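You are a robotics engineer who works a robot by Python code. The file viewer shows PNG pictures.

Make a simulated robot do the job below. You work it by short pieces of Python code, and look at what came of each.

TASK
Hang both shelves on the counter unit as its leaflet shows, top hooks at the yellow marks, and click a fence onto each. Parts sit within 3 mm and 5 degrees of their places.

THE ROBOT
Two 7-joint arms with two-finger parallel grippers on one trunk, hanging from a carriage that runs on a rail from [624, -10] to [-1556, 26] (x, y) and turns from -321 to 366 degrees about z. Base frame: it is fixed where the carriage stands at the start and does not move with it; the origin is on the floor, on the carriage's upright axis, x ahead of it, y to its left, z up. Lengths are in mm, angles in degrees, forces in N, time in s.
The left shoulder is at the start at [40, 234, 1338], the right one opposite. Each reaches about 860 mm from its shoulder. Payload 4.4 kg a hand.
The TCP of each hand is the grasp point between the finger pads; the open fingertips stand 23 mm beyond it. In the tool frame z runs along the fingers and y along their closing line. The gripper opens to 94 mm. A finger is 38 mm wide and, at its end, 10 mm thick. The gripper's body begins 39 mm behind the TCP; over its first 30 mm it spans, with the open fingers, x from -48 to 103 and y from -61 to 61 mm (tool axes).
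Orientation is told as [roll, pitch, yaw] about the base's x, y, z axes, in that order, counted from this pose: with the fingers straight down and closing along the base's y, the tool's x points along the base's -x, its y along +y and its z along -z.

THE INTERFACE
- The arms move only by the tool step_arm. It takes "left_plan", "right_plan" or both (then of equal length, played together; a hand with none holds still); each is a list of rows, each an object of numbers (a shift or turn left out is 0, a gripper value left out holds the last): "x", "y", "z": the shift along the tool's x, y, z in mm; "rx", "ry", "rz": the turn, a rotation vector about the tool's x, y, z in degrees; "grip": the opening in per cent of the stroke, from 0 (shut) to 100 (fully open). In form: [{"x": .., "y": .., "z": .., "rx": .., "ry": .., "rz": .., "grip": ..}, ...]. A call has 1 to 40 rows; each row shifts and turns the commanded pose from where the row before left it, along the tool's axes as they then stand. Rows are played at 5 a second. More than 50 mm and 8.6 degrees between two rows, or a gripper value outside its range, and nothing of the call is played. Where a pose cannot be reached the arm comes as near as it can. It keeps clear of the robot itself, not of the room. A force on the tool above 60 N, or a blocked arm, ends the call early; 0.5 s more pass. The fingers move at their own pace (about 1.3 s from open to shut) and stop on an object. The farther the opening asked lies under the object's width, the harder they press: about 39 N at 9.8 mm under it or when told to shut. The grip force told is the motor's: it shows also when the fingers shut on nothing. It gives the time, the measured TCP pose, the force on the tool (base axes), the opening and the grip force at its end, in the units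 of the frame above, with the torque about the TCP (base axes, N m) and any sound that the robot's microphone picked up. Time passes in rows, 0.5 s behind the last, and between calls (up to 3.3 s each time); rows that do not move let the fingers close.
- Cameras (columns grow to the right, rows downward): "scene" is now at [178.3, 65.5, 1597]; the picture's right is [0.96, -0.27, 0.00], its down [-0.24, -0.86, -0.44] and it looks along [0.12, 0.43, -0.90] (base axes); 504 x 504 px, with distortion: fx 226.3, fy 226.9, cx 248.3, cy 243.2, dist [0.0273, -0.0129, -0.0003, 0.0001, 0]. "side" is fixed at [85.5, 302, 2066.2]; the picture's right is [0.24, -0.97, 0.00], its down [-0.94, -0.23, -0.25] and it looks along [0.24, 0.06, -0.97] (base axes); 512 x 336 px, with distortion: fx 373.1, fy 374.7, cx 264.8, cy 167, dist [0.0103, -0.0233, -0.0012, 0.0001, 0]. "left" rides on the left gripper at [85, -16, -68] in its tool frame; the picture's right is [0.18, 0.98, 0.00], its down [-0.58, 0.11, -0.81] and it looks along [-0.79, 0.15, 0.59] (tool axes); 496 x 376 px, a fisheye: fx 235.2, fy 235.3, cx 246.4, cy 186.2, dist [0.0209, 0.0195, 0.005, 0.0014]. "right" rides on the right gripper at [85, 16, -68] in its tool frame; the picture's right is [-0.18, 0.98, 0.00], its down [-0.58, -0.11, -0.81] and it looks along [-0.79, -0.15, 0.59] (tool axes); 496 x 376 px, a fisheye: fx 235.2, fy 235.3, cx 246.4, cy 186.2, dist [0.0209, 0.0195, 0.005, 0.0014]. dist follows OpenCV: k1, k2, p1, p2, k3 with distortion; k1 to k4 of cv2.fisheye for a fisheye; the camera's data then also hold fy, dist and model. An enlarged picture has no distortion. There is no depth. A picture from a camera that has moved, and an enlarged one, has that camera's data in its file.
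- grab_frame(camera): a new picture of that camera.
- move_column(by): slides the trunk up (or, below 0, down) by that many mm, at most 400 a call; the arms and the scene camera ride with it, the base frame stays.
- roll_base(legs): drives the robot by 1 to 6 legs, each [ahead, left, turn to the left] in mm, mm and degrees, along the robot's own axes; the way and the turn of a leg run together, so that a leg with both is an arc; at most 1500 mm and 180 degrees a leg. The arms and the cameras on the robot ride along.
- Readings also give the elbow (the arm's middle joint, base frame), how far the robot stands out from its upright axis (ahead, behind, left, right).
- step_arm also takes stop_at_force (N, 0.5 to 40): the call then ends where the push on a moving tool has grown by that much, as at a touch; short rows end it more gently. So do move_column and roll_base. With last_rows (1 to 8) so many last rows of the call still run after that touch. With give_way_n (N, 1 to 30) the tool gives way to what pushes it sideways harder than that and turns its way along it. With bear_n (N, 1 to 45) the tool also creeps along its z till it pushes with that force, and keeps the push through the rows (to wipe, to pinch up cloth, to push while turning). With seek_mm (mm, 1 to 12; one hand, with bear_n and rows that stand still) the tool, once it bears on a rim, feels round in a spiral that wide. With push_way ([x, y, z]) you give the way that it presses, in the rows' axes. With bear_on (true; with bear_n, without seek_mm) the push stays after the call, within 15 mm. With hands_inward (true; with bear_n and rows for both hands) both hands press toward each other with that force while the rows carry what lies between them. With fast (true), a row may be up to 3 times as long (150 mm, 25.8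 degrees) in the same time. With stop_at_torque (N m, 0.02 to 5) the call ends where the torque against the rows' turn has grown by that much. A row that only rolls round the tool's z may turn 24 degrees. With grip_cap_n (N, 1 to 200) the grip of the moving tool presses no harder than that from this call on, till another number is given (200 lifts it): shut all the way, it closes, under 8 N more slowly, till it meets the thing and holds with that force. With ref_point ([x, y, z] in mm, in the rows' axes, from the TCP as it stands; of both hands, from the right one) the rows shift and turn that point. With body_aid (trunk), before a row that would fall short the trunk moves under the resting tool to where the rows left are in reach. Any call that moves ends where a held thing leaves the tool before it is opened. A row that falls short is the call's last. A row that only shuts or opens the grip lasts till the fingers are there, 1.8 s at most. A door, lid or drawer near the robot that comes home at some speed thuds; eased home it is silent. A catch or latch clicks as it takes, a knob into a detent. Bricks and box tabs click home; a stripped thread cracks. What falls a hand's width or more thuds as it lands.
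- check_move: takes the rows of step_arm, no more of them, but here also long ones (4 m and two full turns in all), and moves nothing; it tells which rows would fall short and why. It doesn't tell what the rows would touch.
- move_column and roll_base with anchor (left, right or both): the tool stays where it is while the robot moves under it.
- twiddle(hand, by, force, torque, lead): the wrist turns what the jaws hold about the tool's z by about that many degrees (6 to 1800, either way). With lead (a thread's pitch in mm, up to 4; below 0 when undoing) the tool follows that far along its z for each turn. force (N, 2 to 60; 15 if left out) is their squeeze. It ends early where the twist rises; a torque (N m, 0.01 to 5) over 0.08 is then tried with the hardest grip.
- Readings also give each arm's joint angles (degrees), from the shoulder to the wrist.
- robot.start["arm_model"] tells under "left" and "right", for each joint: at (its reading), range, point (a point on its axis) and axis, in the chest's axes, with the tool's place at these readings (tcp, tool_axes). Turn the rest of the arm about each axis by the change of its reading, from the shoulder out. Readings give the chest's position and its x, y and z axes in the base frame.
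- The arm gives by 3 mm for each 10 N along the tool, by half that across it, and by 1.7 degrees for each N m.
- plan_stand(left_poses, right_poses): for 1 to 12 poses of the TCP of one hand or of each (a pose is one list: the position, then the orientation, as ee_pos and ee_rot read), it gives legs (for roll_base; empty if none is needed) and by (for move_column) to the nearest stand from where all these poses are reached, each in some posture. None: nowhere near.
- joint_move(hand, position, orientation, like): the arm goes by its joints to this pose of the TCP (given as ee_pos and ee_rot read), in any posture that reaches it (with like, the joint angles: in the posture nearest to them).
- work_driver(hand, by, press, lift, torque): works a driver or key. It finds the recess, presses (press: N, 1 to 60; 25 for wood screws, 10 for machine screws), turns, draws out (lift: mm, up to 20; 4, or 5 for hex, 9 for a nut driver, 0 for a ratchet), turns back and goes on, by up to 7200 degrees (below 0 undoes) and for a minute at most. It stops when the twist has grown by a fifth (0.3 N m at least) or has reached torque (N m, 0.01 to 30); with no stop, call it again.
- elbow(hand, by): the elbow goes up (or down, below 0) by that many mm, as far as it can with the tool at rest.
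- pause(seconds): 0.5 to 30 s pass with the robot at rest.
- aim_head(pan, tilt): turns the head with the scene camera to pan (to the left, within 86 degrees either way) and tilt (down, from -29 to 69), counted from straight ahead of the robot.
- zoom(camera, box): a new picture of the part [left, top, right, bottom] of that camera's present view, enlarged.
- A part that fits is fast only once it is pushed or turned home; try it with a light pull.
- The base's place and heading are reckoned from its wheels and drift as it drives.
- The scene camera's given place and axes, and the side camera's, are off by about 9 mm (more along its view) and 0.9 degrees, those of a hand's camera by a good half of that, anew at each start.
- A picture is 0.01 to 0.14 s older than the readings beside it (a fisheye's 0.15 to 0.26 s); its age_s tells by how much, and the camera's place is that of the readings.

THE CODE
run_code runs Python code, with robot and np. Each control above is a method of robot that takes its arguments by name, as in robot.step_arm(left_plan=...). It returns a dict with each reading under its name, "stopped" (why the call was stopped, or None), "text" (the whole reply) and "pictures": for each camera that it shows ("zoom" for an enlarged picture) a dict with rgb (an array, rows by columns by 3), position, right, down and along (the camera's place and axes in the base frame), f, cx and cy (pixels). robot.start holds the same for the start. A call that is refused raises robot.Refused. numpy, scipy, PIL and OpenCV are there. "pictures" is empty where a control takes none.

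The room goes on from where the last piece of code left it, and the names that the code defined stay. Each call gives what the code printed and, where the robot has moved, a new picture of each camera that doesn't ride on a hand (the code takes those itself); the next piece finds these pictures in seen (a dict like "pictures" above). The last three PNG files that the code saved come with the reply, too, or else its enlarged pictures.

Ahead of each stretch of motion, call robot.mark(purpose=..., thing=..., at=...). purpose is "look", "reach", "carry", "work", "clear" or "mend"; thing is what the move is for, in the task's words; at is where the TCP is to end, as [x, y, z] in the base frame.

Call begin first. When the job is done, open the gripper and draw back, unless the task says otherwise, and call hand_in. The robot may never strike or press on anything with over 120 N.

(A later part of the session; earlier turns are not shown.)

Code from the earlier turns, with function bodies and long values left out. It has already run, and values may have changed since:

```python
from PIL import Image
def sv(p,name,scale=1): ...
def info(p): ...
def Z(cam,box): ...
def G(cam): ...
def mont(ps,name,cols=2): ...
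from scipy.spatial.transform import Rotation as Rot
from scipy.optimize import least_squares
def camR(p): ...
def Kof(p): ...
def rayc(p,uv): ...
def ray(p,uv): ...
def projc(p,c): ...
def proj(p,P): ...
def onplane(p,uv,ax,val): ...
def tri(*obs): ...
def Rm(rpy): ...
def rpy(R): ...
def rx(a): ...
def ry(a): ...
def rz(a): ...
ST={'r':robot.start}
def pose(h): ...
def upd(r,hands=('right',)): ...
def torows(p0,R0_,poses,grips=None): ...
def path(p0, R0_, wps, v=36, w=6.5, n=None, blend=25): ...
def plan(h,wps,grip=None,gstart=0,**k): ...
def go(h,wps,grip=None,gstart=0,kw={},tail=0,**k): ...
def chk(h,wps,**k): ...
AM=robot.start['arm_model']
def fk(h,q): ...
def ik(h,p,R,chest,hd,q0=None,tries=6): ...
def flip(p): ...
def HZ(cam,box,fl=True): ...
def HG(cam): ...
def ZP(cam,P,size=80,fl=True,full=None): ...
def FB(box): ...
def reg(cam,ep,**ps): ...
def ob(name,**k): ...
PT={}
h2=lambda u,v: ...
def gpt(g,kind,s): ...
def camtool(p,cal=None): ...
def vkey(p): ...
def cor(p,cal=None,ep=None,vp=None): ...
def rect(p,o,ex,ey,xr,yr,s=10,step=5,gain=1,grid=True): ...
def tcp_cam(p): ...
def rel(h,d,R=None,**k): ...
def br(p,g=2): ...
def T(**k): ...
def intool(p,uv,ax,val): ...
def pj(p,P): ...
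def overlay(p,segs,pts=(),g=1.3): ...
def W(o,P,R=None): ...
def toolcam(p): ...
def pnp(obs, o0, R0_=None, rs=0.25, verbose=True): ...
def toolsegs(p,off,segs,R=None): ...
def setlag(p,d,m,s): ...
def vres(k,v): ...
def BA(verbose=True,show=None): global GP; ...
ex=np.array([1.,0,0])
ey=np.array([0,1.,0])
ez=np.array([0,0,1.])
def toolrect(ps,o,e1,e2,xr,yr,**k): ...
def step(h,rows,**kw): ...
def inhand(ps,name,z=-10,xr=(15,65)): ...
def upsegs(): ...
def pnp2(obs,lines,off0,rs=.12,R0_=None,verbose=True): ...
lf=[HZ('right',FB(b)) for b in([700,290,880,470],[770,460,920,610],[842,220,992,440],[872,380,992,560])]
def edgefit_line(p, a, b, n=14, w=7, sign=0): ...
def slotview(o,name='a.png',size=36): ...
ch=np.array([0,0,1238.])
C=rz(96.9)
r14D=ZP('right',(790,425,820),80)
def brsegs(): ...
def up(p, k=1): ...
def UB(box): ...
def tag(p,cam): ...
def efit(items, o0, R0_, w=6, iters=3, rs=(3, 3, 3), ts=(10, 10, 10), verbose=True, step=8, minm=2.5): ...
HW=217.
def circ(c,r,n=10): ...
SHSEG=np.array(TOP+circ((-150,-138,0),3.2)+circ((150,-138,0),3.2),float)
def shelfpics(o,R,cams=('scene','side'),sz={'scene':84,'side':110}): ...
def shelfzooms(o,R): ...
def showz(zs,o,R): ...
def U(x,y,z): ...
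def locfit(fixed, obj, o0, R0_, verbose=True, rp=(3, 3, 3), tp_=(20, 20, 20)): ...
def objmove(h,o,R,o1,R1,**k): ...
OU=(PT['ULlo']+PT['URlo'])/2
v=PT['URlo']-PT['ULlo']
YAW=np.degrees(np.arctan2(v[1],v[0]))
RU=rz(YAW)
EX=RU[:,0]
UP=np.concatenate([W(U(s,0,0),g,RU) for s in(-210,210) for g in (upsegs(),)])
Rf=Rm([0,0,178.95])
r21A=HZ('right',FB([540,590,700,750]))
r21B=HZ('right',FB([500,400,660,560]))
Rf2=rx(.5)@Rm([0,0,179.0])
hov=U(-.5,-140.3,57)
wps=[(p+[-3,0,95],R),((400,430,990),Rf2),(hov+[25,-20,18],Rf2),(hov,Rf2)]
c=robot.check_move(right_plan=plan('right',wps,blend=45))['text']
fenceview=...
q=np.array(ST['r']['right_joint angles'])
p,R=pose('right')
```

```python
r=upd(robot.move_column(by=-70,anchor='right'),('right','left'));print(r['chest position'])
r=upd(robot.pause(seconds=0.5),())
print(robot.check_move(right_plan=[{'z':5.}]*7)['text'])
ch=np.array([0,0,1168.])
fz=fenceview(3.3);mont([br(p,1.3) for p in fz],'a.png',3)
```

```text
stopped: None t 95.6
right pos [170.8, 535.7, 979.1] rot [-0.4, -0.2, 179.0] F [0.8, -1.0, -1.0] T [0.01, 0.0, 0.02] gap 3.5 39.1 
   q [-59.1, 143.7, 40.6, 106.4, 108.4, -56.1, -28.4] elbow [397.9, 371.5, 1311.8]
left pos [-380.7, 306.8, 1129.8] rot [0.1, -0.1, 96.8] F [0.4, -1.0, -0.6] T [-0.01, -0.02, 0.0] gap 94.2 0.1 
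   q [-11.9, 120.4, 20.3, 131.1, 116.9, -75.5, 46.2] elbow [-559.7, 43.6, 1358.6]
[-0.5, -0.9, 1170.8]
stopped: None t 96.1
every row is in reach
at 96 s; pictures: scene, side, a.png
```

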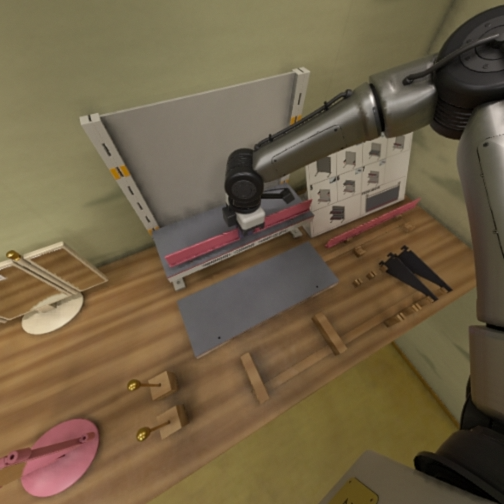

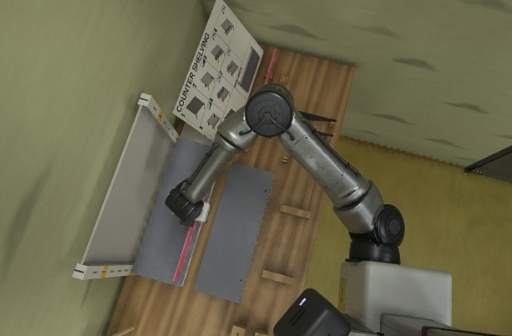

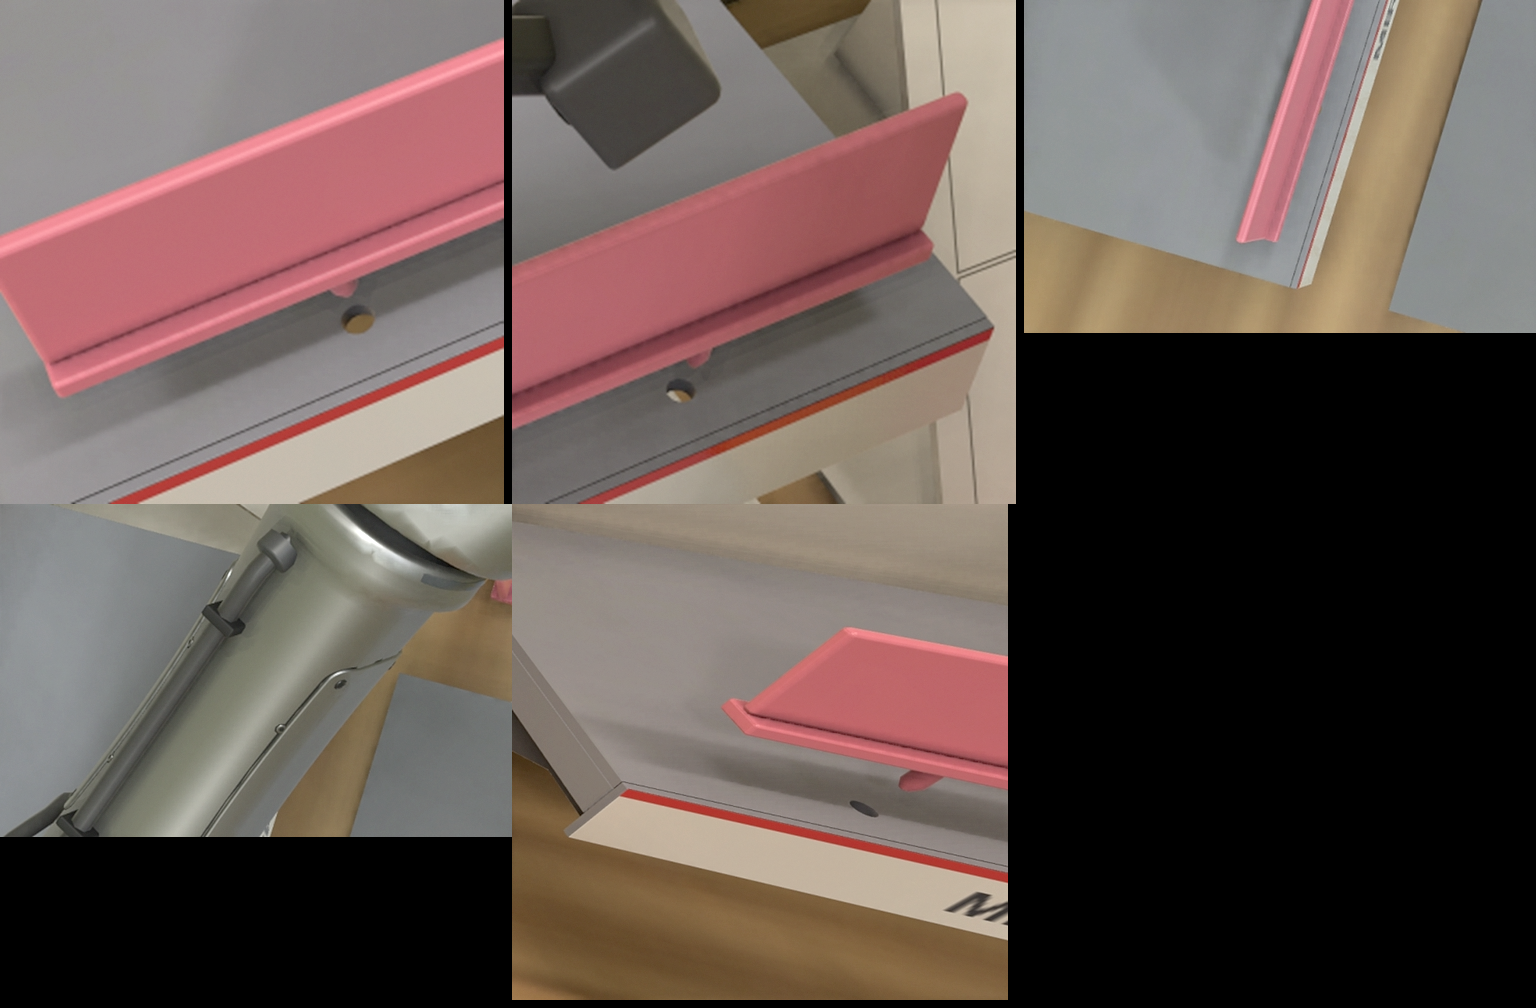

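```python
def SL(x,y,z=0,lev=0): return np.array([0,-2.3,5+lev])+rx(.7)@np.array([x,y,z],float)
f=fz
fx=[(f[0],(358,320),SL(-150,-138)),(f[1],(168,391),SL(150,-138)),(f[1],(481,326),SL(217,-153)),(f[2],(273,288),SL(-217,-153)),(f[4],(352,304),SL(-150,-138)),(f[4],(114,286),SL(-217,-153))]
ob_=[(f[0],(347,289),(-150,0,-13.3)),(f[1],(186,359),(150,0,-13.3)),(f[4],(393,280),(-150,0,-13.3)),(f[1],(451,96),(199.7,0,39.6)),(f[2],(219,240),(-199.7,0,39.6)),(f[4],(337,127),(-199.7,0,39.6)),
(f[0],(61,396),(-199.7,-5.7,.3)),(f[1],(418,255),(199.7,-5.7,.3)),(f[4],(236,230),(-199.7,-5.7,.3))]
tp,tR=pose('right')
oF,RF=locfit(fx,ob_,tp+[0,0,-32],RU@rx(.4),rp=(.3,1,1))
for s in(-1,1): print('peg-hole',RU.T@(oF+RF@[s*150,0,-14]-OU)-SL(s*150,-138))
print('in tool',tR.T@(oF-tp))
```

```text
unit frame [   0.63 -141.78   28.19] rot [0.81 0.54 0.08] sd [0.22 0.26 0.36 0.27 0.08 0.06] 
res [0, 0, 0, -1, 0, 1, 1, 0, -1, 0, 1, -1, 1, 1, -4, 2, 0, 4, 1, 0, -1, 0, -1, 0, -1, -1, 0, -2, 1, -2]
peg-hole [ 0.5  -1.51 12.29]
peg-hole [ 0.49 -1.07  9.46]
in tool [ 1.83  0.6  30.3 ]
at 96 s; pictures: none, as the robot has not moved
```

```python
o1=U(*SL(0,-138,14+2));R1=RU@rx(.7)
r=objmove('right',oF,RF,o1,R1,n=3,tail=2)
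fz=fenceview(3.3);mont([br(p,1.3) for p in (fz[0],fz[1],fz[4])],'a.png',3)
```

```text
stopped: None t 97.2
right pos [170.4, 535.7, 969.0] rot [-0.8, 0.6, 179.1] F [-0.5, -0.7, -2.0] T [-0.03, -0.03, 0.02] gap 3.5 38.9 
   q [-60.1, 144.6, 40.1, 106.1, 107.4, -55.3, -27.6] elbow [391.0, 375.8, 1309.4]
  > right joints allow a turn about the tool's z of: [200.0, -140.0]
at 97 s; pictures: scene, side, a.png
```

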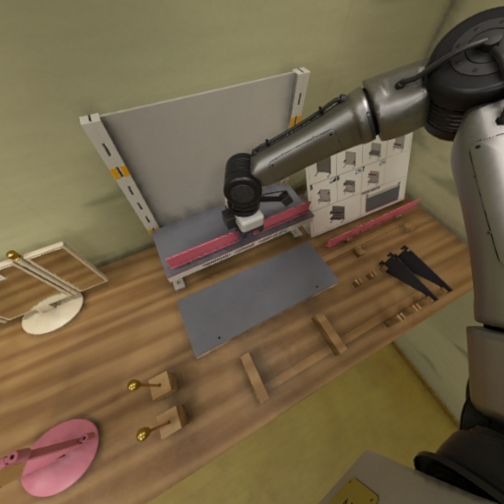

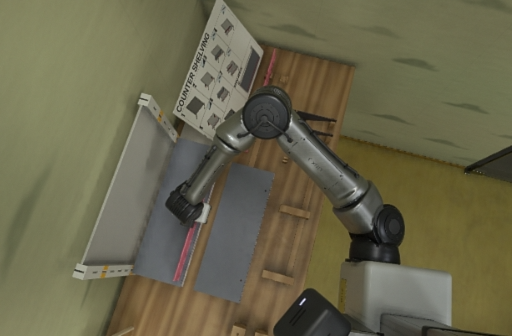

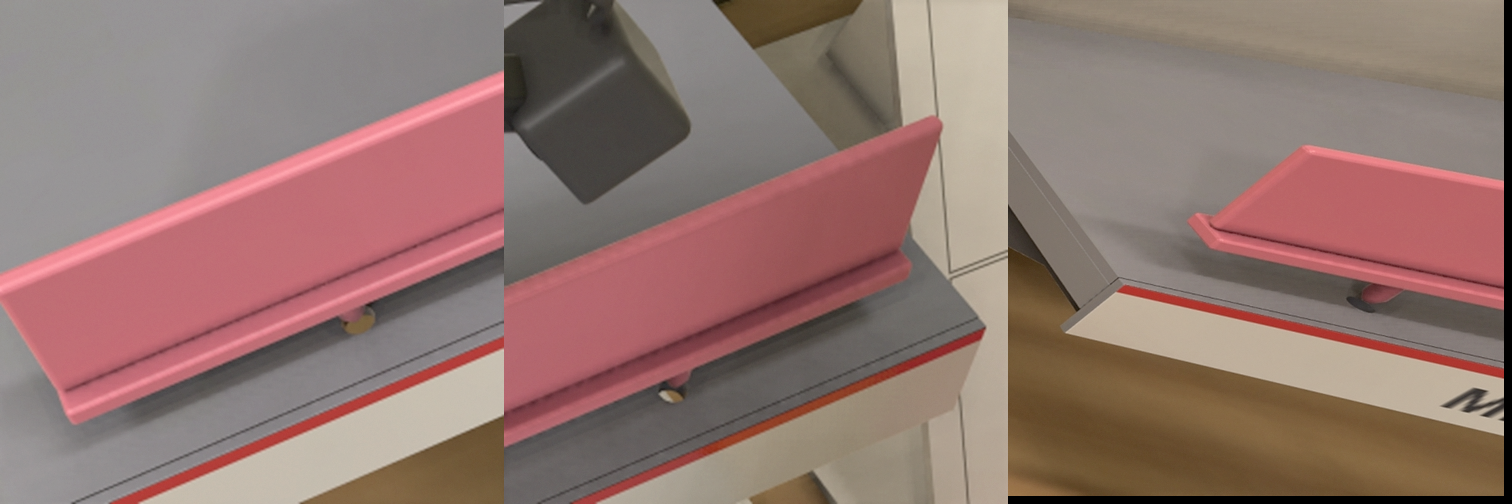

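```python
robot.mark(purpose='work',thing='lower fence: click into the shelf',at=U(*SL(0,-138,30.5)).tolist())
r=step('right',[{'z':2.}]*9+[{'x':0.}]*2,stop_at_force=12)
fz=fenceview(3.3);mont([br(p,1.3) for p in (fz[0],fz[1],fz[4])],'a.png',3)
```

```text
stopped: None t 99.6
right pos [170.3, 536.0, 956.1] rot [-0.7, 0.3, 179.1] F [2.4, -2.5, 9.0] T [-0.06, 0.08, -0.01] gap 3.5 39.5 
   q [-61.7, 145.0, 39.7, 105.7, 106.3, -53.8, -27.0] elbow [389.2, 379.1, 1304.2]
  > right joints allow a turn about the tool's z of: [200.0, -140.0]
  > heard: snap
at 100 s; pictures: scene, side, a.png
```

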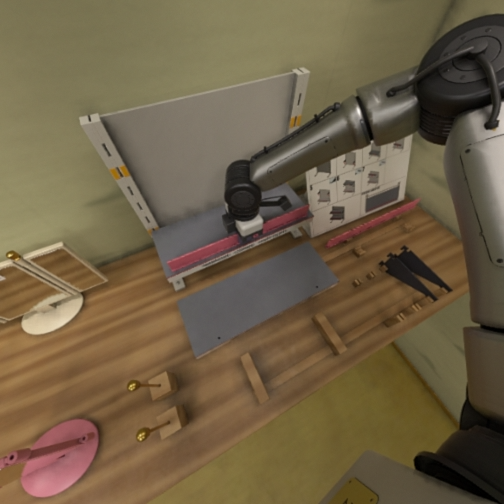

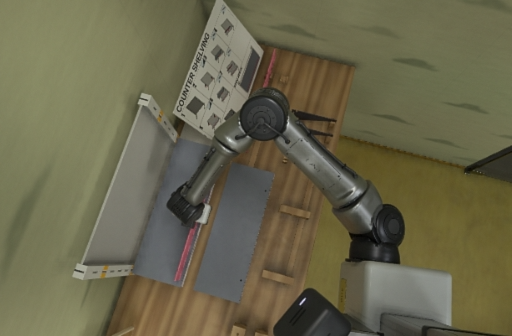

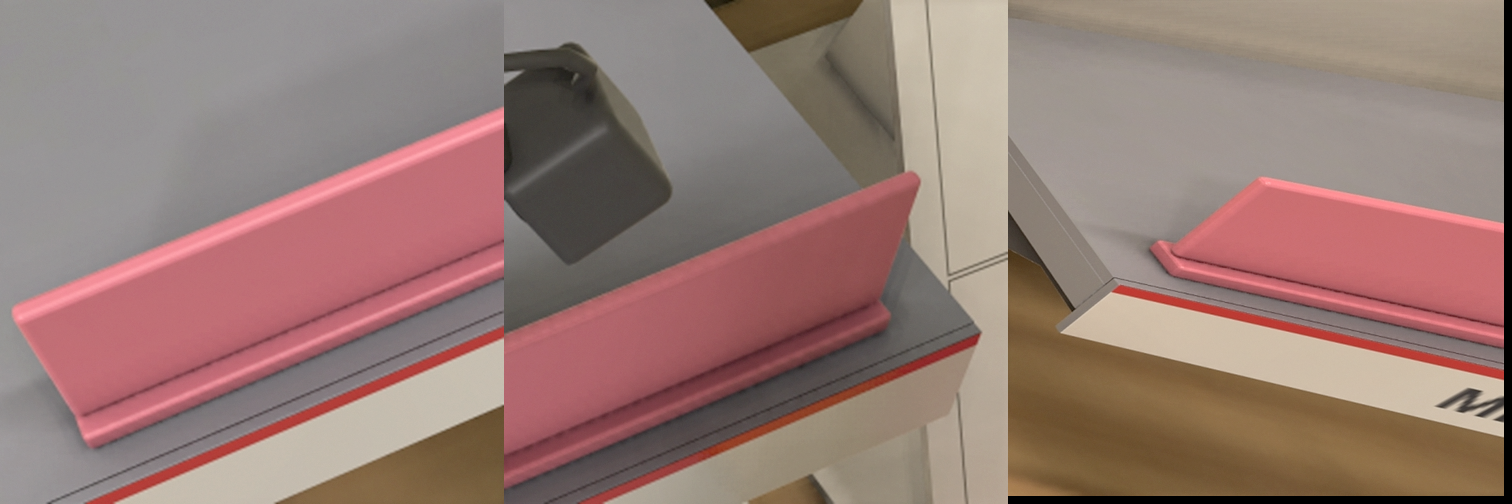

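```python
r=step('right',[{'z':1.7},{'z':1.7},{'x':0.},{'x':0.}])
z_home=r['right_ee_pos'][2]
r=step('right',[{'z':-3.},{'z':-3.},{'z':-2.},{'z':-1.5},{'x':0.},{'x':0.}])
fz=fenceview(3.3);mont([br(p,1.3) for p in (fz[0],fz[1],fz[4])],'a.png',3)
```

```text
stopped: None t 100.5
right pos [170.1, 536.0, 955.9] rot [-0.7, 0.3, 179.1] F [1.2, -5.6, 17.7] T [-0.06, 0.01, -0.02] gap 3.5 38.9 
   q [-61.7, 145.0, 39.7, 105.7, 106.2, -53.7, -26.9] elbow [389.2, 379.1, 1304.2]
  > right joints allow a turn about the tool's z of: [200.0, -140.0]
stopped: None t 101.8
right pos [168.9, 536.0, 955.8] rot [-0.5, 0.3, 179.1] F [-0.8, 0.2, -5.5] T [-0.07, 0.09, 0.0] gap 3.5 38.7 
   q [-61.5, 144.9, 39.6, 105.8, 106.5, -53.9, -27.0] elbow [391.8, 382.8, 1303.0]
  > right joints allow a turn about the tool's z of: [200.0, -140.0]
at 102 s; pictures: scene, side, a.png
```

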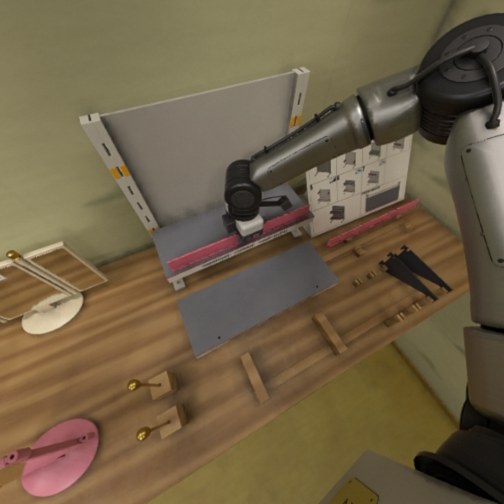

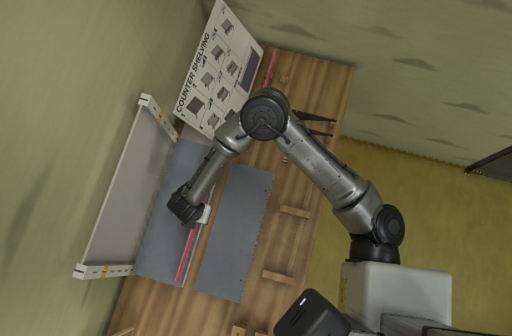

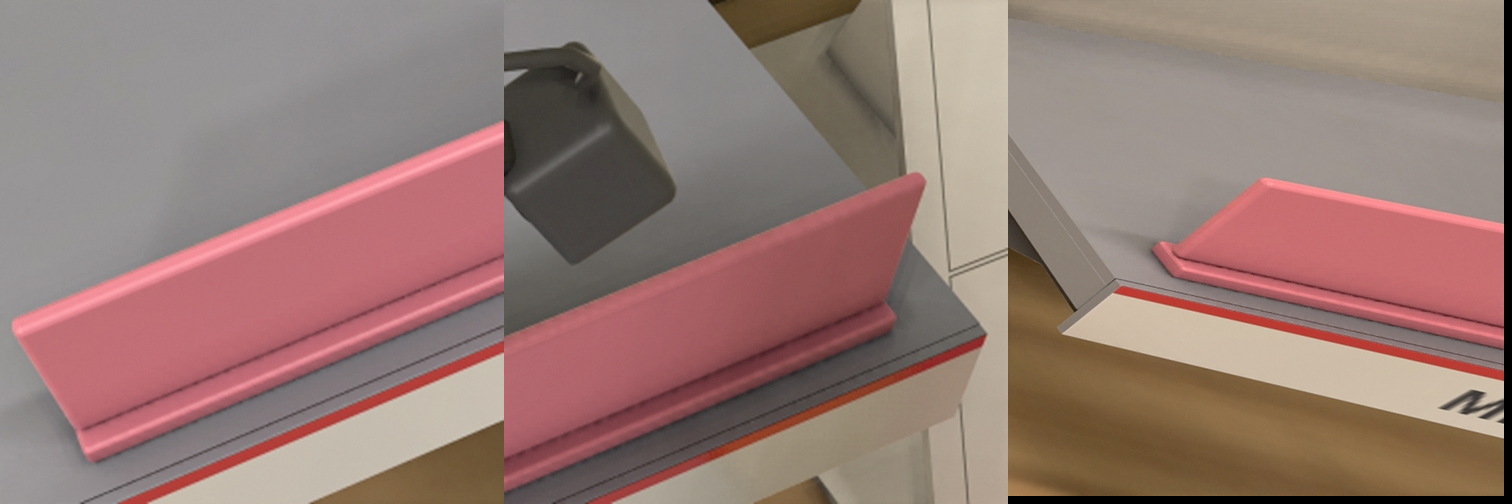

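```python
robot.mark(purpose='clear',thing='lower fence',at=[170,536,1056])
r=step('right',[{'z':1.4},{'grip':30}])
r=upd(robot.move_column(by=100),('right','left'));print(r['chest position'])
ch=np.array([0,0,1268.]);Rv=Rm([0,0,88.95])
def jsim(h,q0,q1,n=9):
    for s in np.linspace(0,1,n):
        q=q0+(q1-q0)*s;a,B,pts=fk(h,q);a=C@a+ch;B=C@B
        print(round(s,2),'tcp',a.round(),'tip',(a+B@[0,0,23]).round(),'cam',(a+B@[95,20,-55]).round(),'wrist',(C@pts[5]+ch).round(),'elbow',(C@pts[3]+ch).round())
q0=np.array(r['right_joint angles'])
ub=PT['b3n']-PT['b3t'];ub/=np.linalg.norm(ub);g3=PT['b3n']+ub*(11-80)+[0,0,-11];print(g3)
for qq in([20,100,-70,115,70,-50,35],[60,100,-110,115,70,-50,35]):
    o=ik('right',g3+[0,0,110],Rv,ch,96.9,q0=qq,tries=1)[0];print(o[0],o[2].round());q1=o[2];jsim('right',q0,q1)
o1=U(0,-2.3,5);R1=RU@rx(.7)
zs=shelfzooms(o1,R1);ims=[overlay(cor(p),np.concatenate([W(o1,SHSEG,R1),UP])) for p in zs];mont(ims[:4],'b.png')
```

```text
stopped: None t 102.7
right pos [170.2, 536.4, 957.0] rot [-0.5, 0.3, 179.1] F [-0.3, 0.6, -0.4] T [-0.01, 0.03, 0.01] gap 28.4 0.1 
   q [-61.4, 144.9, 39.7, 105.7, 106.6, -54.1, -27.2] elbow [391.9, 380.0, 1303.7]
  > right joints allow a turn about the tool's z of: [200.0, -140.0]
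stopped: None t 104.5
right pos [169.9, 536.9, 1055.8] rot [-0.4, 0.3, 179.1] F [-0.4, -0.5, 0.0] T [-0.01, -0.01, -0.01] gap 28.4 0.0 
   q [-61.3, 145.0, 39.6, 105.7, 106.8, -54.0, -27.2] elbow [389.3, 379.8, 1400.5]
left pos [-380.0, 307.5, 1229.7] rot [0.1, -0.1, 96.8] F [0.4, 0.0, 0.6] T [0.04, -0.02, -0.02] gap 94.2 0.0 
   q [-11.9, 120.5, 20.5, 131.0, 117.2, -75.6, 46.1] elbow [-562.0, 42.6, 1460.3]
[-0.7, 0.0, 1269.7]
[546.96 250.31 849.39]
0.0 [ 23. 115. -77. 122.  84. -35.  22.]
0.0 tcp [ 169.  537. 1054.] tip [ 169.  537. 1031.] cam [ 264.  515. 1109.] wrist [ 169.  535. 1216.] elbow [ 390.  380. 1400.]
0.12 tcp [ 267.  543. 1071.] tip [ 270.  545. 1048.] cam [ 348.  497. 1133.] wrist [ 248.  531. 1231.] elbow [ 420.  343. 1436.]
0.25 tcp [ 361.  529. 1087.] tip [ 366.  532. 1065.] cam [ 425.  463. 1150.] wrist [ 327.  512. 1245.] elbow [ 451.  300. 1462.]
0.38 tcp [ 443.  496. 1096.] tip [ 449.  499. 1074.] cam [ 489.  414. 1156.] wrist [ 401.  478. 1251.] elbow [ 480.  254. 1476.]
0.5 tcp [ 508.  449. 1092.] tip [ 514.  451. 1070.] cam [ 535.  357. 1148.] wrist [ 463.  434. 1247.] elbow [ 507.  207. 1478.]
0.62 tcp [ 551.  395. 1073.] tip [ 557.  397. 1051.] cam [ 562.  297. 1126.] wrist [ 511.  384. 1230.] elbow [ 531.  162. 1468.]
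0.75 tcp [ 572.  341. 1042.] tip [ 576.  342. 1019.] cam [ 568.  242. 1093.] wrist [ 540.  334. 1200.] elbow [ 553.  122. 1449.]
0.88 tcp [ 569.  292. 1002.] tip [572. 292. 979.] cam [ 554.  194. 1054.] wrist [ 552.  289. 1163.] elbow [ 570.   90. 1422.]
1.0 tcp [547. 250. 959.] tip [547. 250. 936.] cam [ 525.  156. 1014.] wrist [ 547.  250. 1121.] elbow [ 583.   67. 1390.]
0.0 [ 39. 114. -87. 122.  82. -43.  20.]
0.0 tcp [ 169.  537. 1054.] tip [ 169.  537. 1031.] cam [ 264.  515. 1109.] wrist [ 169.  535. 1216.] elbow [ 390.  380. 1400.]
0.12 tcp [ 278.  546. 1082.] tip [ 281.  548. 1060.] cam [ 356.  498. 1145.] wrist [ 254.  531. 1242.] elbow [ 422.  337. 1444.]
0.25 tcp [ 380.  530. 1109.] tip [ 386.  533. 1087.] cam [ 440.  460. 1173.] wrist [ 340.  509. 1265.] elbow [ 455.  286. 1474.]
0.38 tcp [ 469.  491. 1124.] tip [ 476.  494. 1103.] cam [ 508.  405. 1185.] wrist [ 418.  471. 1277.] elbow [ 486.  230. 1488.]
0.5 tcp [ 536.  437. 1120.] tip [ 543.  439. 1099.] cam [ 556.  342. 1176.] wrist [ 484.  421. 1273.] elbow [ 514.  175. 1486.]
0.62 tcp [ 577.  379. 1096.] tip [ 584.  380. 1074.] cam [ 580.  280. 1148.] wrist [ 530.  368. 1251.] elbow [ 540.  125. 1470.]
0.75 tcp [ 591.  325. 1056.] tip [ 596.  326. 1034.] cam [ 581.  226. 1107.] wrist [ 556.  319. 1214.] elbow [ 561.   83. 1441.]
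0.88 tcp [ 579.  281. 1008.] tip [582. 282. 985.] cam [ 561.  184. 1060.] wrist [ 560.  279. 1169.] elbow [ 578.   53. 1405.]
1.0 tcp [547. 250. 959.] tip [547. 250. 936.] cam [ 525.  156. 1014.] wrist [ 547.  250. 1121.] elbow [ 590.   35. 1364.]
at 104 s; pictures: scene, side, b.png
```

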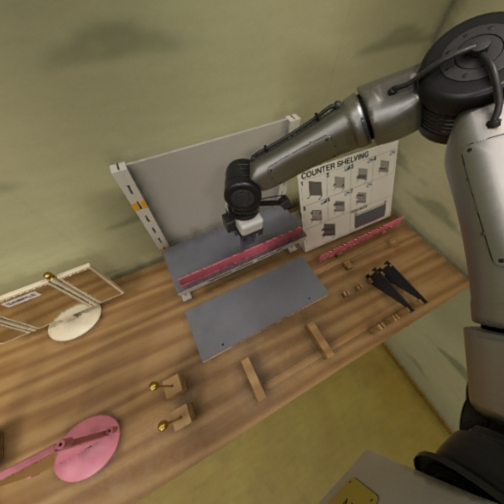

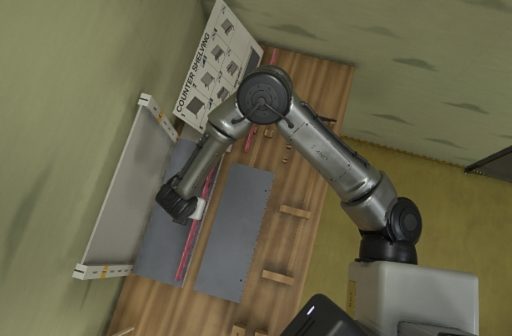

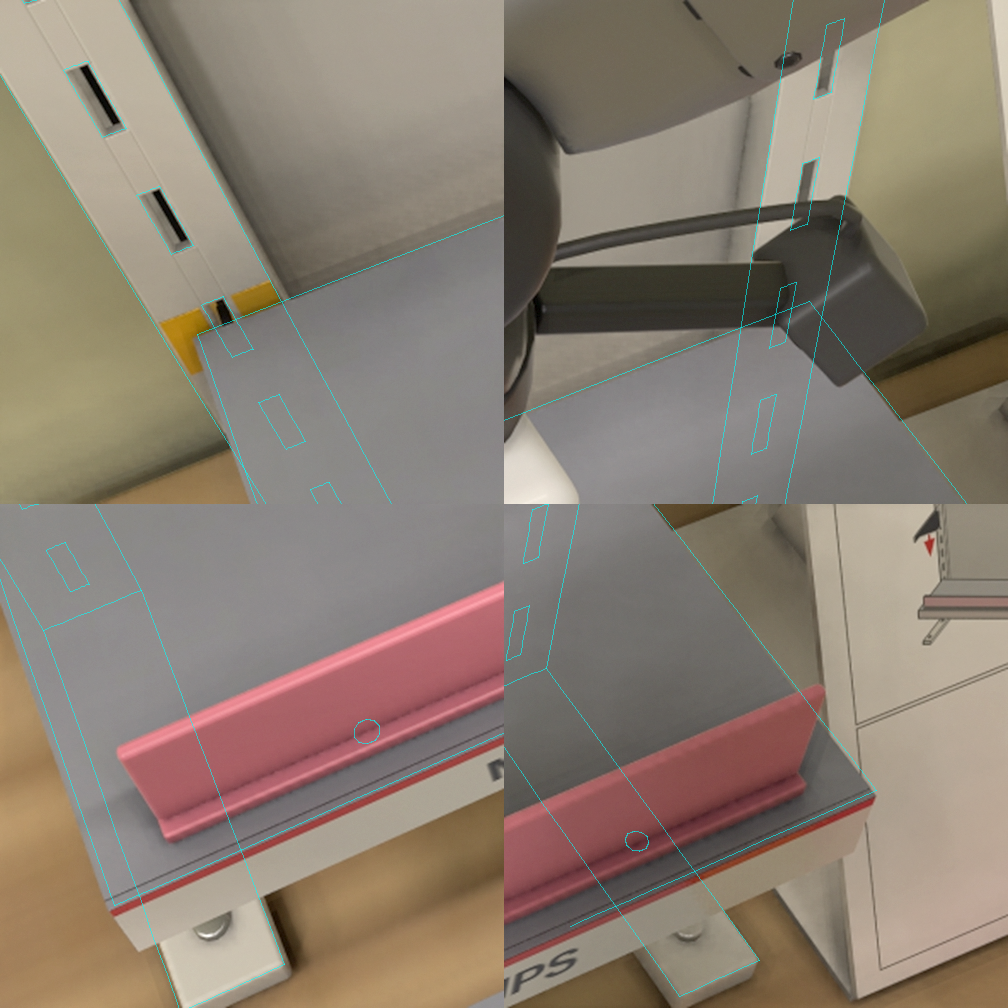

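```python
def ikq(h,p,R,q0,fix={}):
    pl=C.T@(np.array(p)-ch);Rl=C.T@R;rg=np.array(AM[h]['range']);q0=np.array(q0,float)
    def f(q):
        a,B,_=fk(h,q);return np.r_[a-pl,Rot.from_matrix(Rl.T@B).as_rotvec(degrees=True)*3,(q-q0)*.003,[(q[k]-v)*.5 for k,v in fix.items()]]
    s=least_squares(f,q0,bounds=(rg[:,0],rg[:,1]));return s.x,np.linalg.norm(s.fun[:6])
tg=g3+[0,0,85]
q1,e=ikq('right',tg,Rv,[60,105,-115,122,70,-45,30],{0:60});print(q1.round(),e);jsim('right',q0,q1,6)
robot.mark(purpose='reach',thing='third bracket',at=g3.tolist())
r=upd(robot.joint_move(hand='right',position=tg.tolist(),orientation=rpy(Rv).tolist(),like=q1.tolist()))
r=go('right',[(g3,Rv)],v=28,tail=2)
r22A=HZ('right',FB([560,590,720,750]));R22=HG('right');reg('right',1,r22A=r22A)
sv(flip(R22),'a.png',2)
mont([rect(toolcam(r22A),(0,0,-11),ex,ey,(40,80),(-8,8),s=18,gain=2.5,step=2)],'b.png',1)
```

```text
[  60.  112. -104.  120.   77.  -49.   20.] 0.00010593321174278614
0.0 tcp [ 169.  537. 1054.] tip [ 169.  537. 1031.] cam [ 264.  515. 1109.] wrist [ 169.  535. 1216.] elbow [ 390.  380. 1400.]
0.2 tcp [ 367.  542. 1121.] tip [ 373.  545. 1099.] cam [ 430.  476. 1186.] wrist [ 325.  519. 1275.] elbow [ 447.  291. 1476.]
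0.4 tcp [ 528.  466. 1154.] tip [ 537.  469. 1133.] cam [ 553.  374. 1212.] wrist [ 467.  445. 1303.] elbow [ 502.  184. 1497.]
0.6 tcp [ 613.  361. 1116.] tip [ 621.  363. 1094.] cam [ 608.  261. 1165.] wrist [ 558.  350. 1268.] elbow [ 548.   89. 1464.]
0.8 tcp [ 612.  283. 1026.] tip [ 616.  283. 1003.] cam [ 591.  185. 1075.] wrist [ 581.  279. 1185.] elbow [ 579.   28. 1395.]
1.0 tcp [547. 250. 934.] tip [547. 250. 911.] cam [525. 156. 989.] wrist [ 547.  250. 1096.] elbow [ 597.   13. 1316.]
stopped: None t 109.7
right pos [546.6, 250.2, 934.8] rot [-0.3, -0.1, 89.1] F [0.6, 0.0, -0.6] T [-0.01, -0.04, 0.02] gap 28.4 0.1 
   q [54.2, 111.0, -99.8, 120.2, 77.1, -46.3, 20.9] elbow [597.0, 21.7, 1324.5]
stopped: None t 111.5
right pos [547.3, 248.1, 848.5] rot [0.5, 0.1, 88.9] F [-0.4, 0.6, 1.2] T [0.01, 0.02, 0.02] gap 28.4 0.0 
   q [50.1, 100.1, -107.9, 111.1, 70.8, -34.6, 27.6] elbow [602.1, 77.6, 1285.3]
  > right joints allow a turn about the tool's z of: [140.0, -200.0]
at 111 s; pictures: scene, side, a.png, b.png
```

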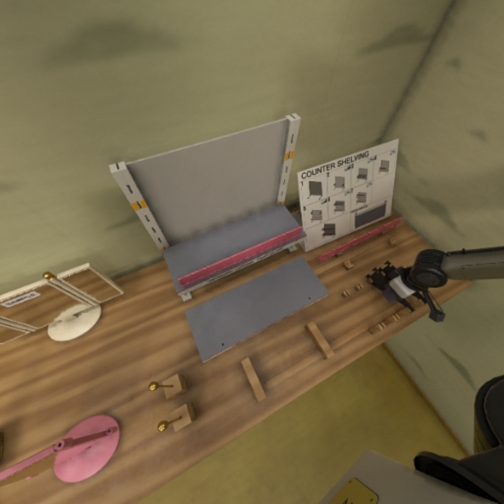

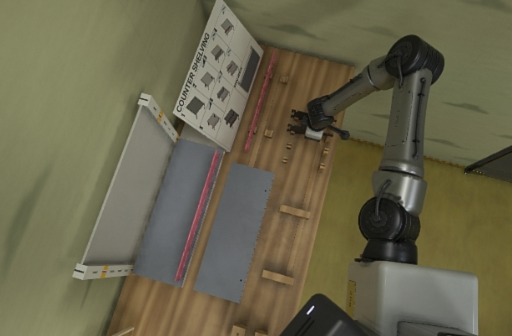

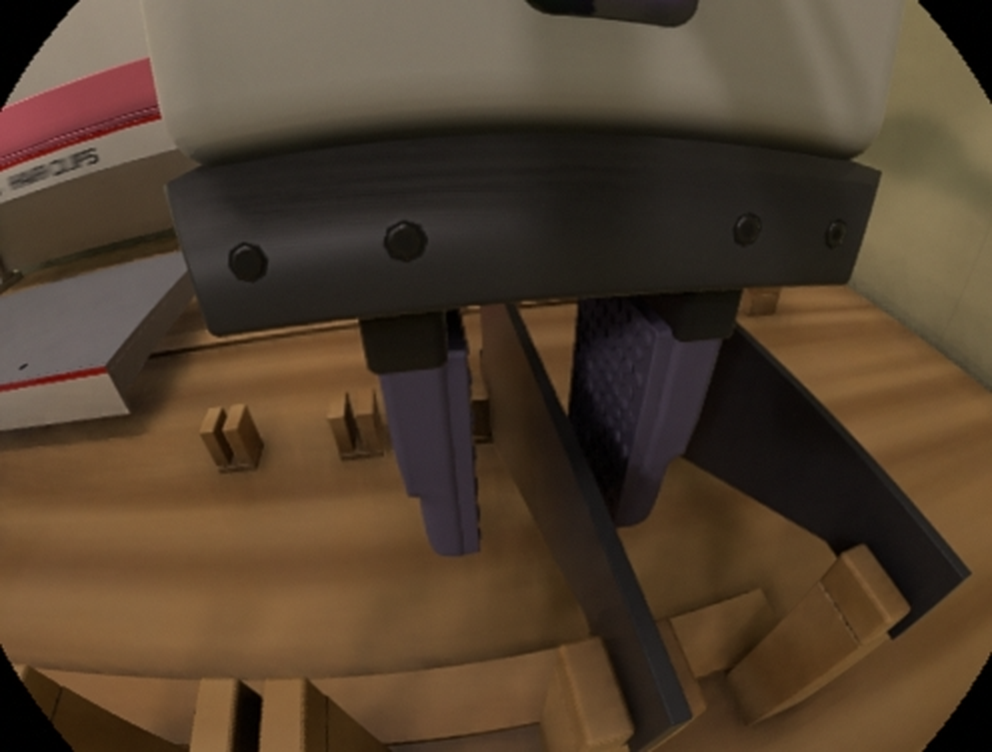

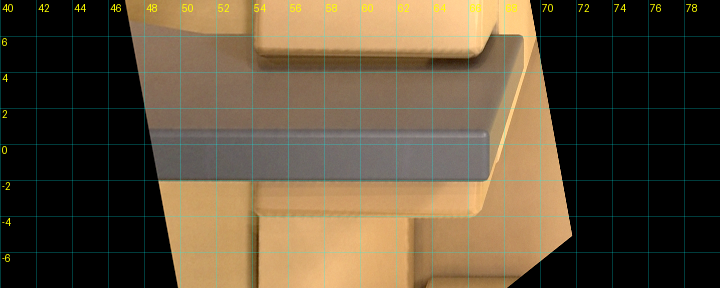

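```python
robot.mark(purpose='carry',thing='third bracket to the left upright, upper mark',at=U(-210,-83,190).tolist())
r=step('right',[{'grip':0}])
r23A=HZ('right',FB([560,590,720,750]));reg('right',1,r23A=r23A)
ims=[rect(toolcam(r23A),(0,0,-11),ex,ey,(45,75),(-6,8),s=18,gain=2.5,step=2),rect(toolcam(r23A),(0,1.75,0),ex,-ez,(45,75),(-14,20),s=18,gain=2.5,step=2)]
Image.fromarray(np.concatenate(ims,0)).save('c.png')
zs=shelfzooms(o1,R1);mont([br(p,1.3) for p in zs[:4]],'a.png');mont([br(p,1.3) for p in zs[4:]],'b.png')
```

```text
stopped: None t 112.6
right pos [547.7, 249.0, 849.2] rot [0.4, 0.1, 88.9] F [1.0, -0.7, -0.6] T [0.0, -0.04, 0.0] gap 2.4 38.7 
   q [50.1, 100.1, -107.9, 111.0, 70.8, -34.7, 27.6] elbow [602.1, 77.6, 1285.3]
  > right joints allow a turn about the tool's z of: [140.0, -200.0]
at 113 s; pictures: scene, side, c.png, a.png, b.png
```

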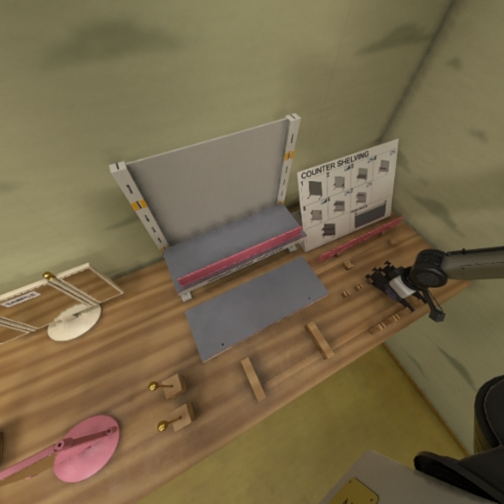

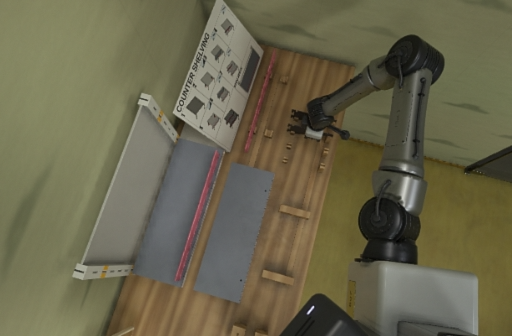

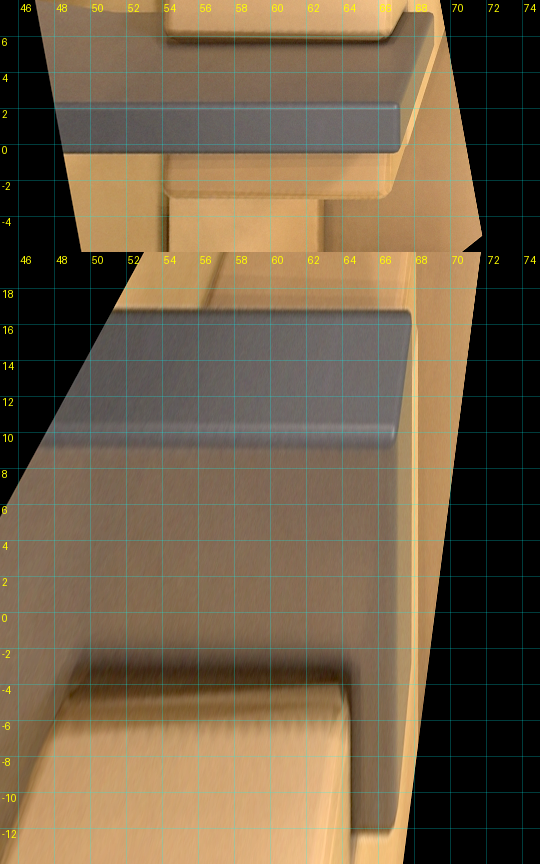

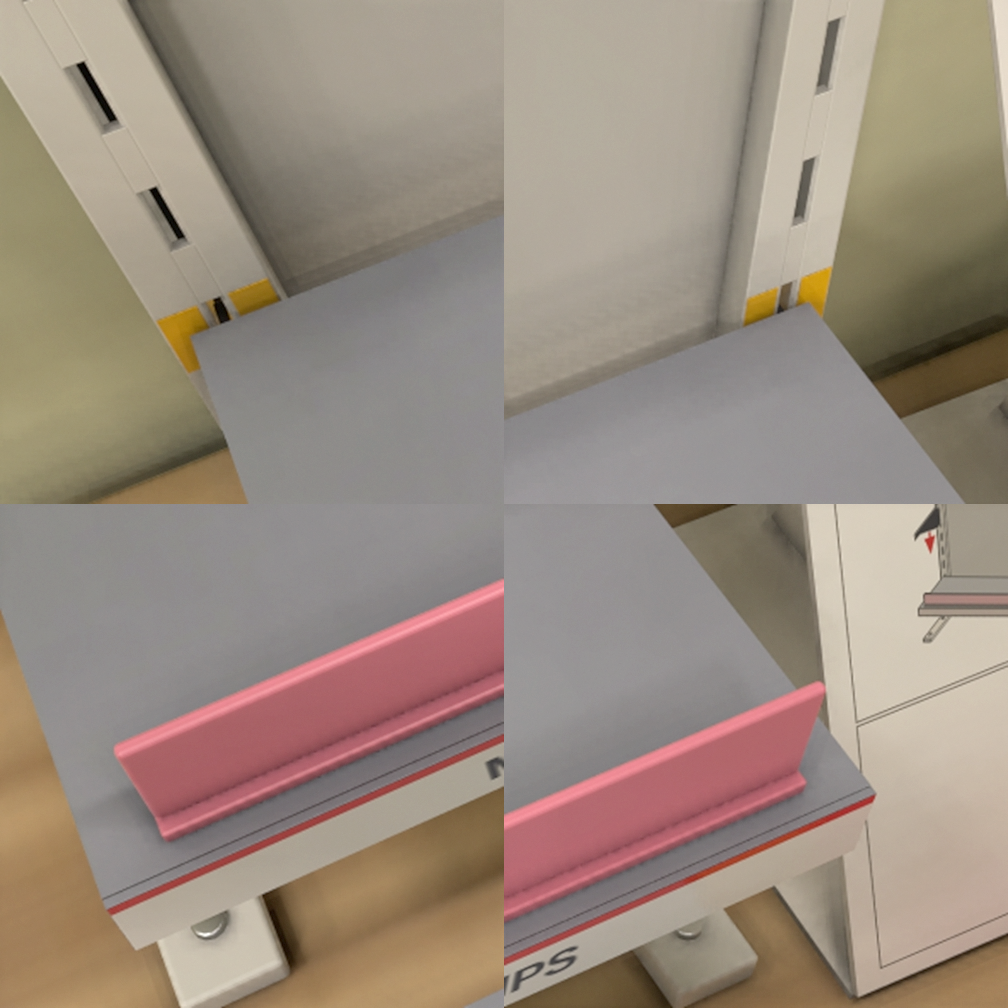

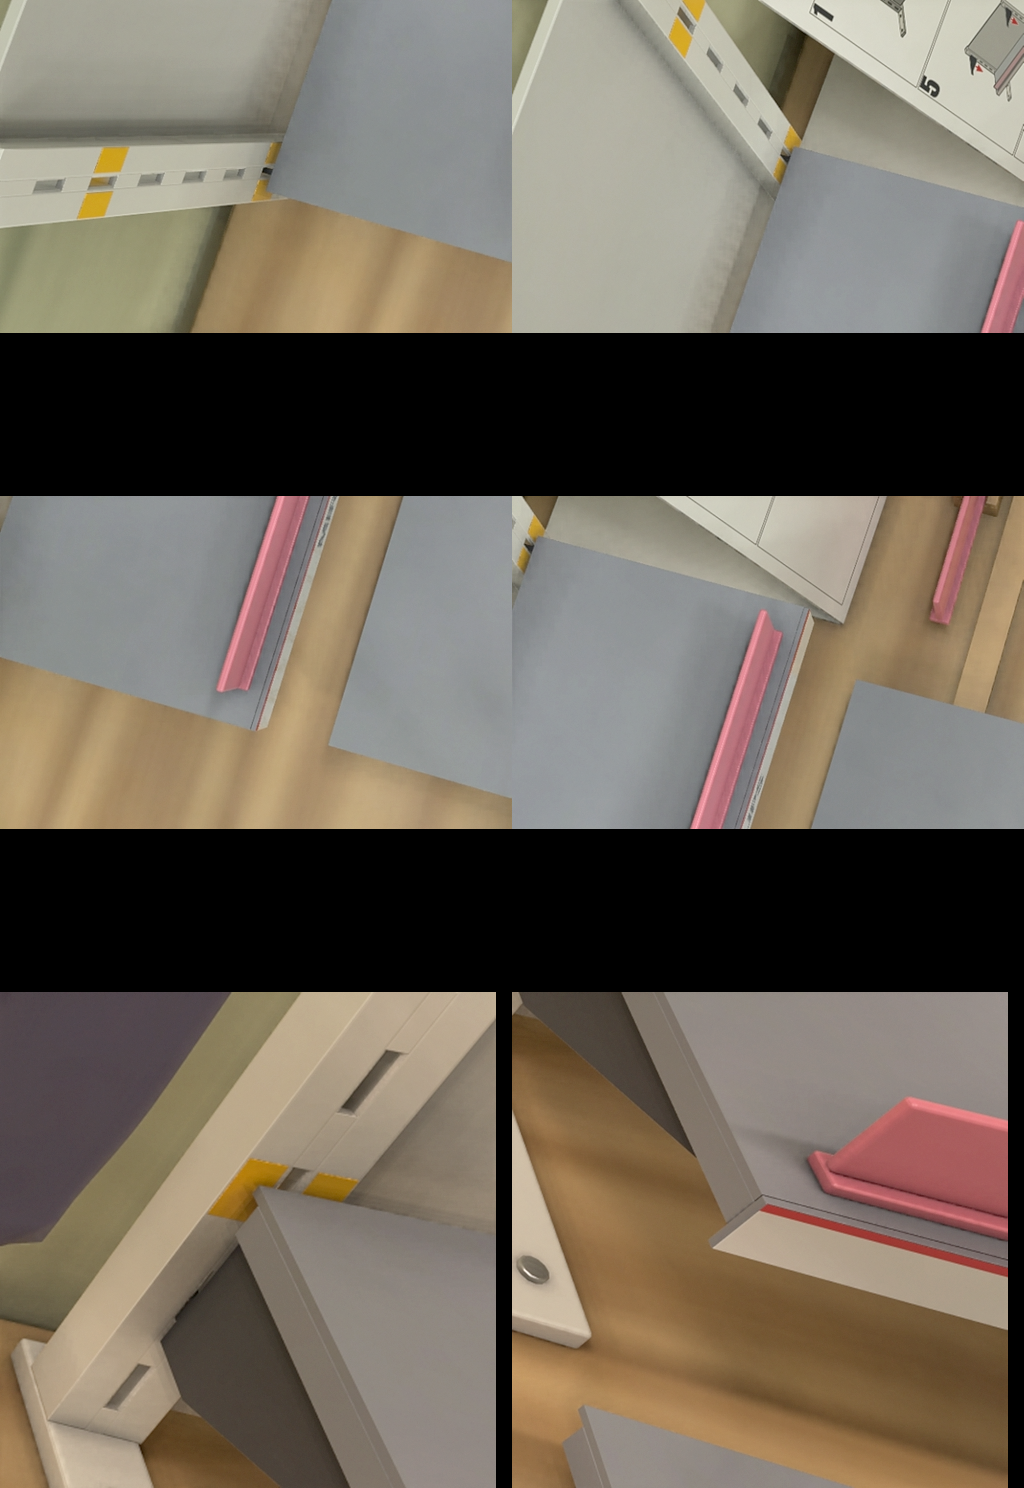

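```python
z=zs
fx=[(z[0],(164,218),(-210,0,50)),(z[0],(92,96),(-210,0,100)),(z[1],(804,191),(210,0,50)),(z[1],(829,56),(210,0,100)),(z[2],(209,923),(-210,-110,-125.5)),
(z[4],(234,174),(-210,0,50)),(z[4],(194,177),(-210,0,100)),(z[4],(102,182),(-210,0,200)),(z[5],(253,127),(210,0,50)),(z[5],(229,95),(210,0,100)),(z[8],(372,90),(-210,0,50)),(z[8],(128,395),(-210,0,-100)),(z[9],(22,276),(-210,-110,-125.5))]
ob_=[(z[0],(193,334),(-HW,0,0)),(z[1],(808,303),(HW,0,0)),(z[2],(108,907),(-HW,-153,0)),(z[2],(137,950),(-HW,-153,-28)),(z[3],(875,794),(HW,-153,0)),(z[3],(854,852),(HW,-153,-28)),
(z[4],(268,191),(-HW,0,0)),(z[5],(283,146),(HW,0,0)),(z[6],(256,234),(-HW,-153,0)),(z[7],(297,112),(HW,-153,0)),(z[8],(257,195),(-HW,0,0)),(z[9],(254,210),(-HW,-153,0)),(z[9],(200,255),(-HW,-153,-28))]
oS1,RS1=locfit(fx,ob_,o1,R1)
```

```text
unit frame [-1.02 -2.88  3.92] rot [ 0.44 -0.1  -0.21] sd [0.2  0.28 0.47 0.17 0.09 0.05] 
res [0, 0, 1, 1, 1, 0, 0, 0, -2, -1, 0, 0, 1, 0, 0, 0, 0, 1, 0, 0, -2, -1, 1, 0, 0, 1, 0, 2, 1, 1, -1, 0, 0, -1, 0, -1, -1, -1, -2, -1, 0, 1, 0, 0, 0, 1, 2, -1, 0, 1, -1, 1]
at 113 s; pictures: none, as the robot has not moved
```

```python
for i,p in enumerate(lf): tag(p,'right')
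TLp=np.array([429.0,671.5,1044.2]);BLp=T(s3B=(917,452),lF=(897,89),d1V=(441,582),r1C=(225,683))[0];TLp=T(s3A=(318,209),r2C=(876,669),lU1=(175,908),d1V=(229,436))[0]
ev=TLp-BLp;ev-=EX*(ev@EX);ev/=np.linalg.norm(ev)
a=rect(cor(lf[3]),BLp,EX,ev,(195,265),(5,100),s=9,gain=1.6,step=5);b=rect(cor(r14D),BLp,EX,ev,(330,400),(5,100),s=9,gain=1.6,step=5)
mont([a,b],'a.png')
```

```text
at 113 s; pictures: a.png
```

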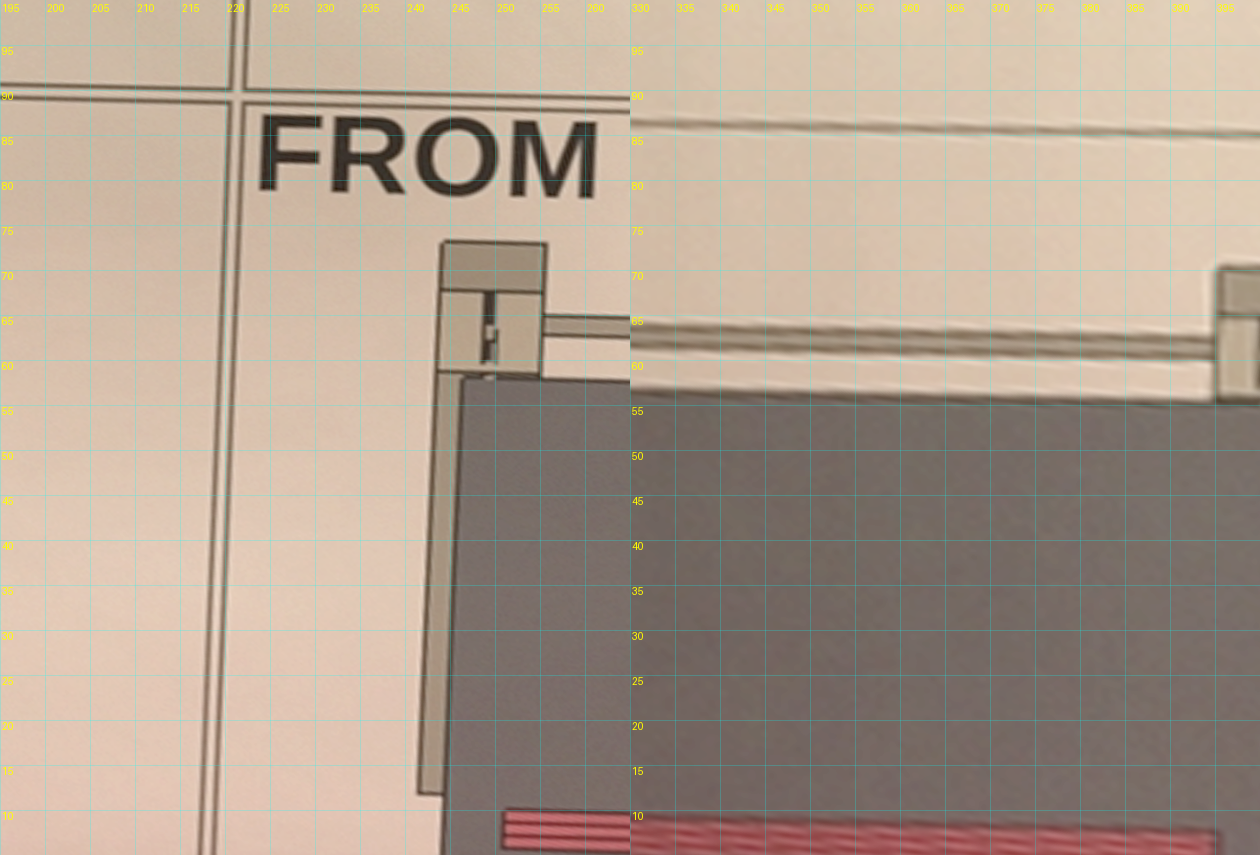

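```python
p,R=pose('right')
Rv=Rm([0,0.35,88.97])
look=U(-210+26,-108,203.6+18)
wps=[(p+[0,0,100],Rv),((330,380,1090),Rv),(look,Rv)]
c=robot.check_move(right_plan=plan('right',wps,blend=60))['text'];print(c)
if 'every row is in reach' in c:
    r=go('right',wps,blend=60,tail=2)
    R24=HG('right');r24A=HZ('right',FB([330,300,490,460]));r24B=HZ('right',FB([350,420,510,580]));r24C=HZ('right',FB([560,590,720,750]))
    reg('right',1,r24A=r24A,r24B=r24B,r24C=r24C)
    mont([br(r24A,1.3),br(r24B,1.3),br(r24C),flip(R24)],'a.png')
```

```text
every row is in reach
stopped: None t 118.1
right pos [-12.3, 575.1, 1141.1] rot [0.0, 0.3, 88.8] F [-0.3, -0.3, -2.0] T [-0.01, -0.02, -0.03] gap 2.4 38.7 
   q [84.6, 19.2, -76.0, 83.9, 84.0, -101.7, 71.5] elbow [277.4, 438.2, 1240.6]
  > right joints allow a turn about the tool's z of: [100.0, -240.0]
at 118 s; pictures: scene, side, a.png
```

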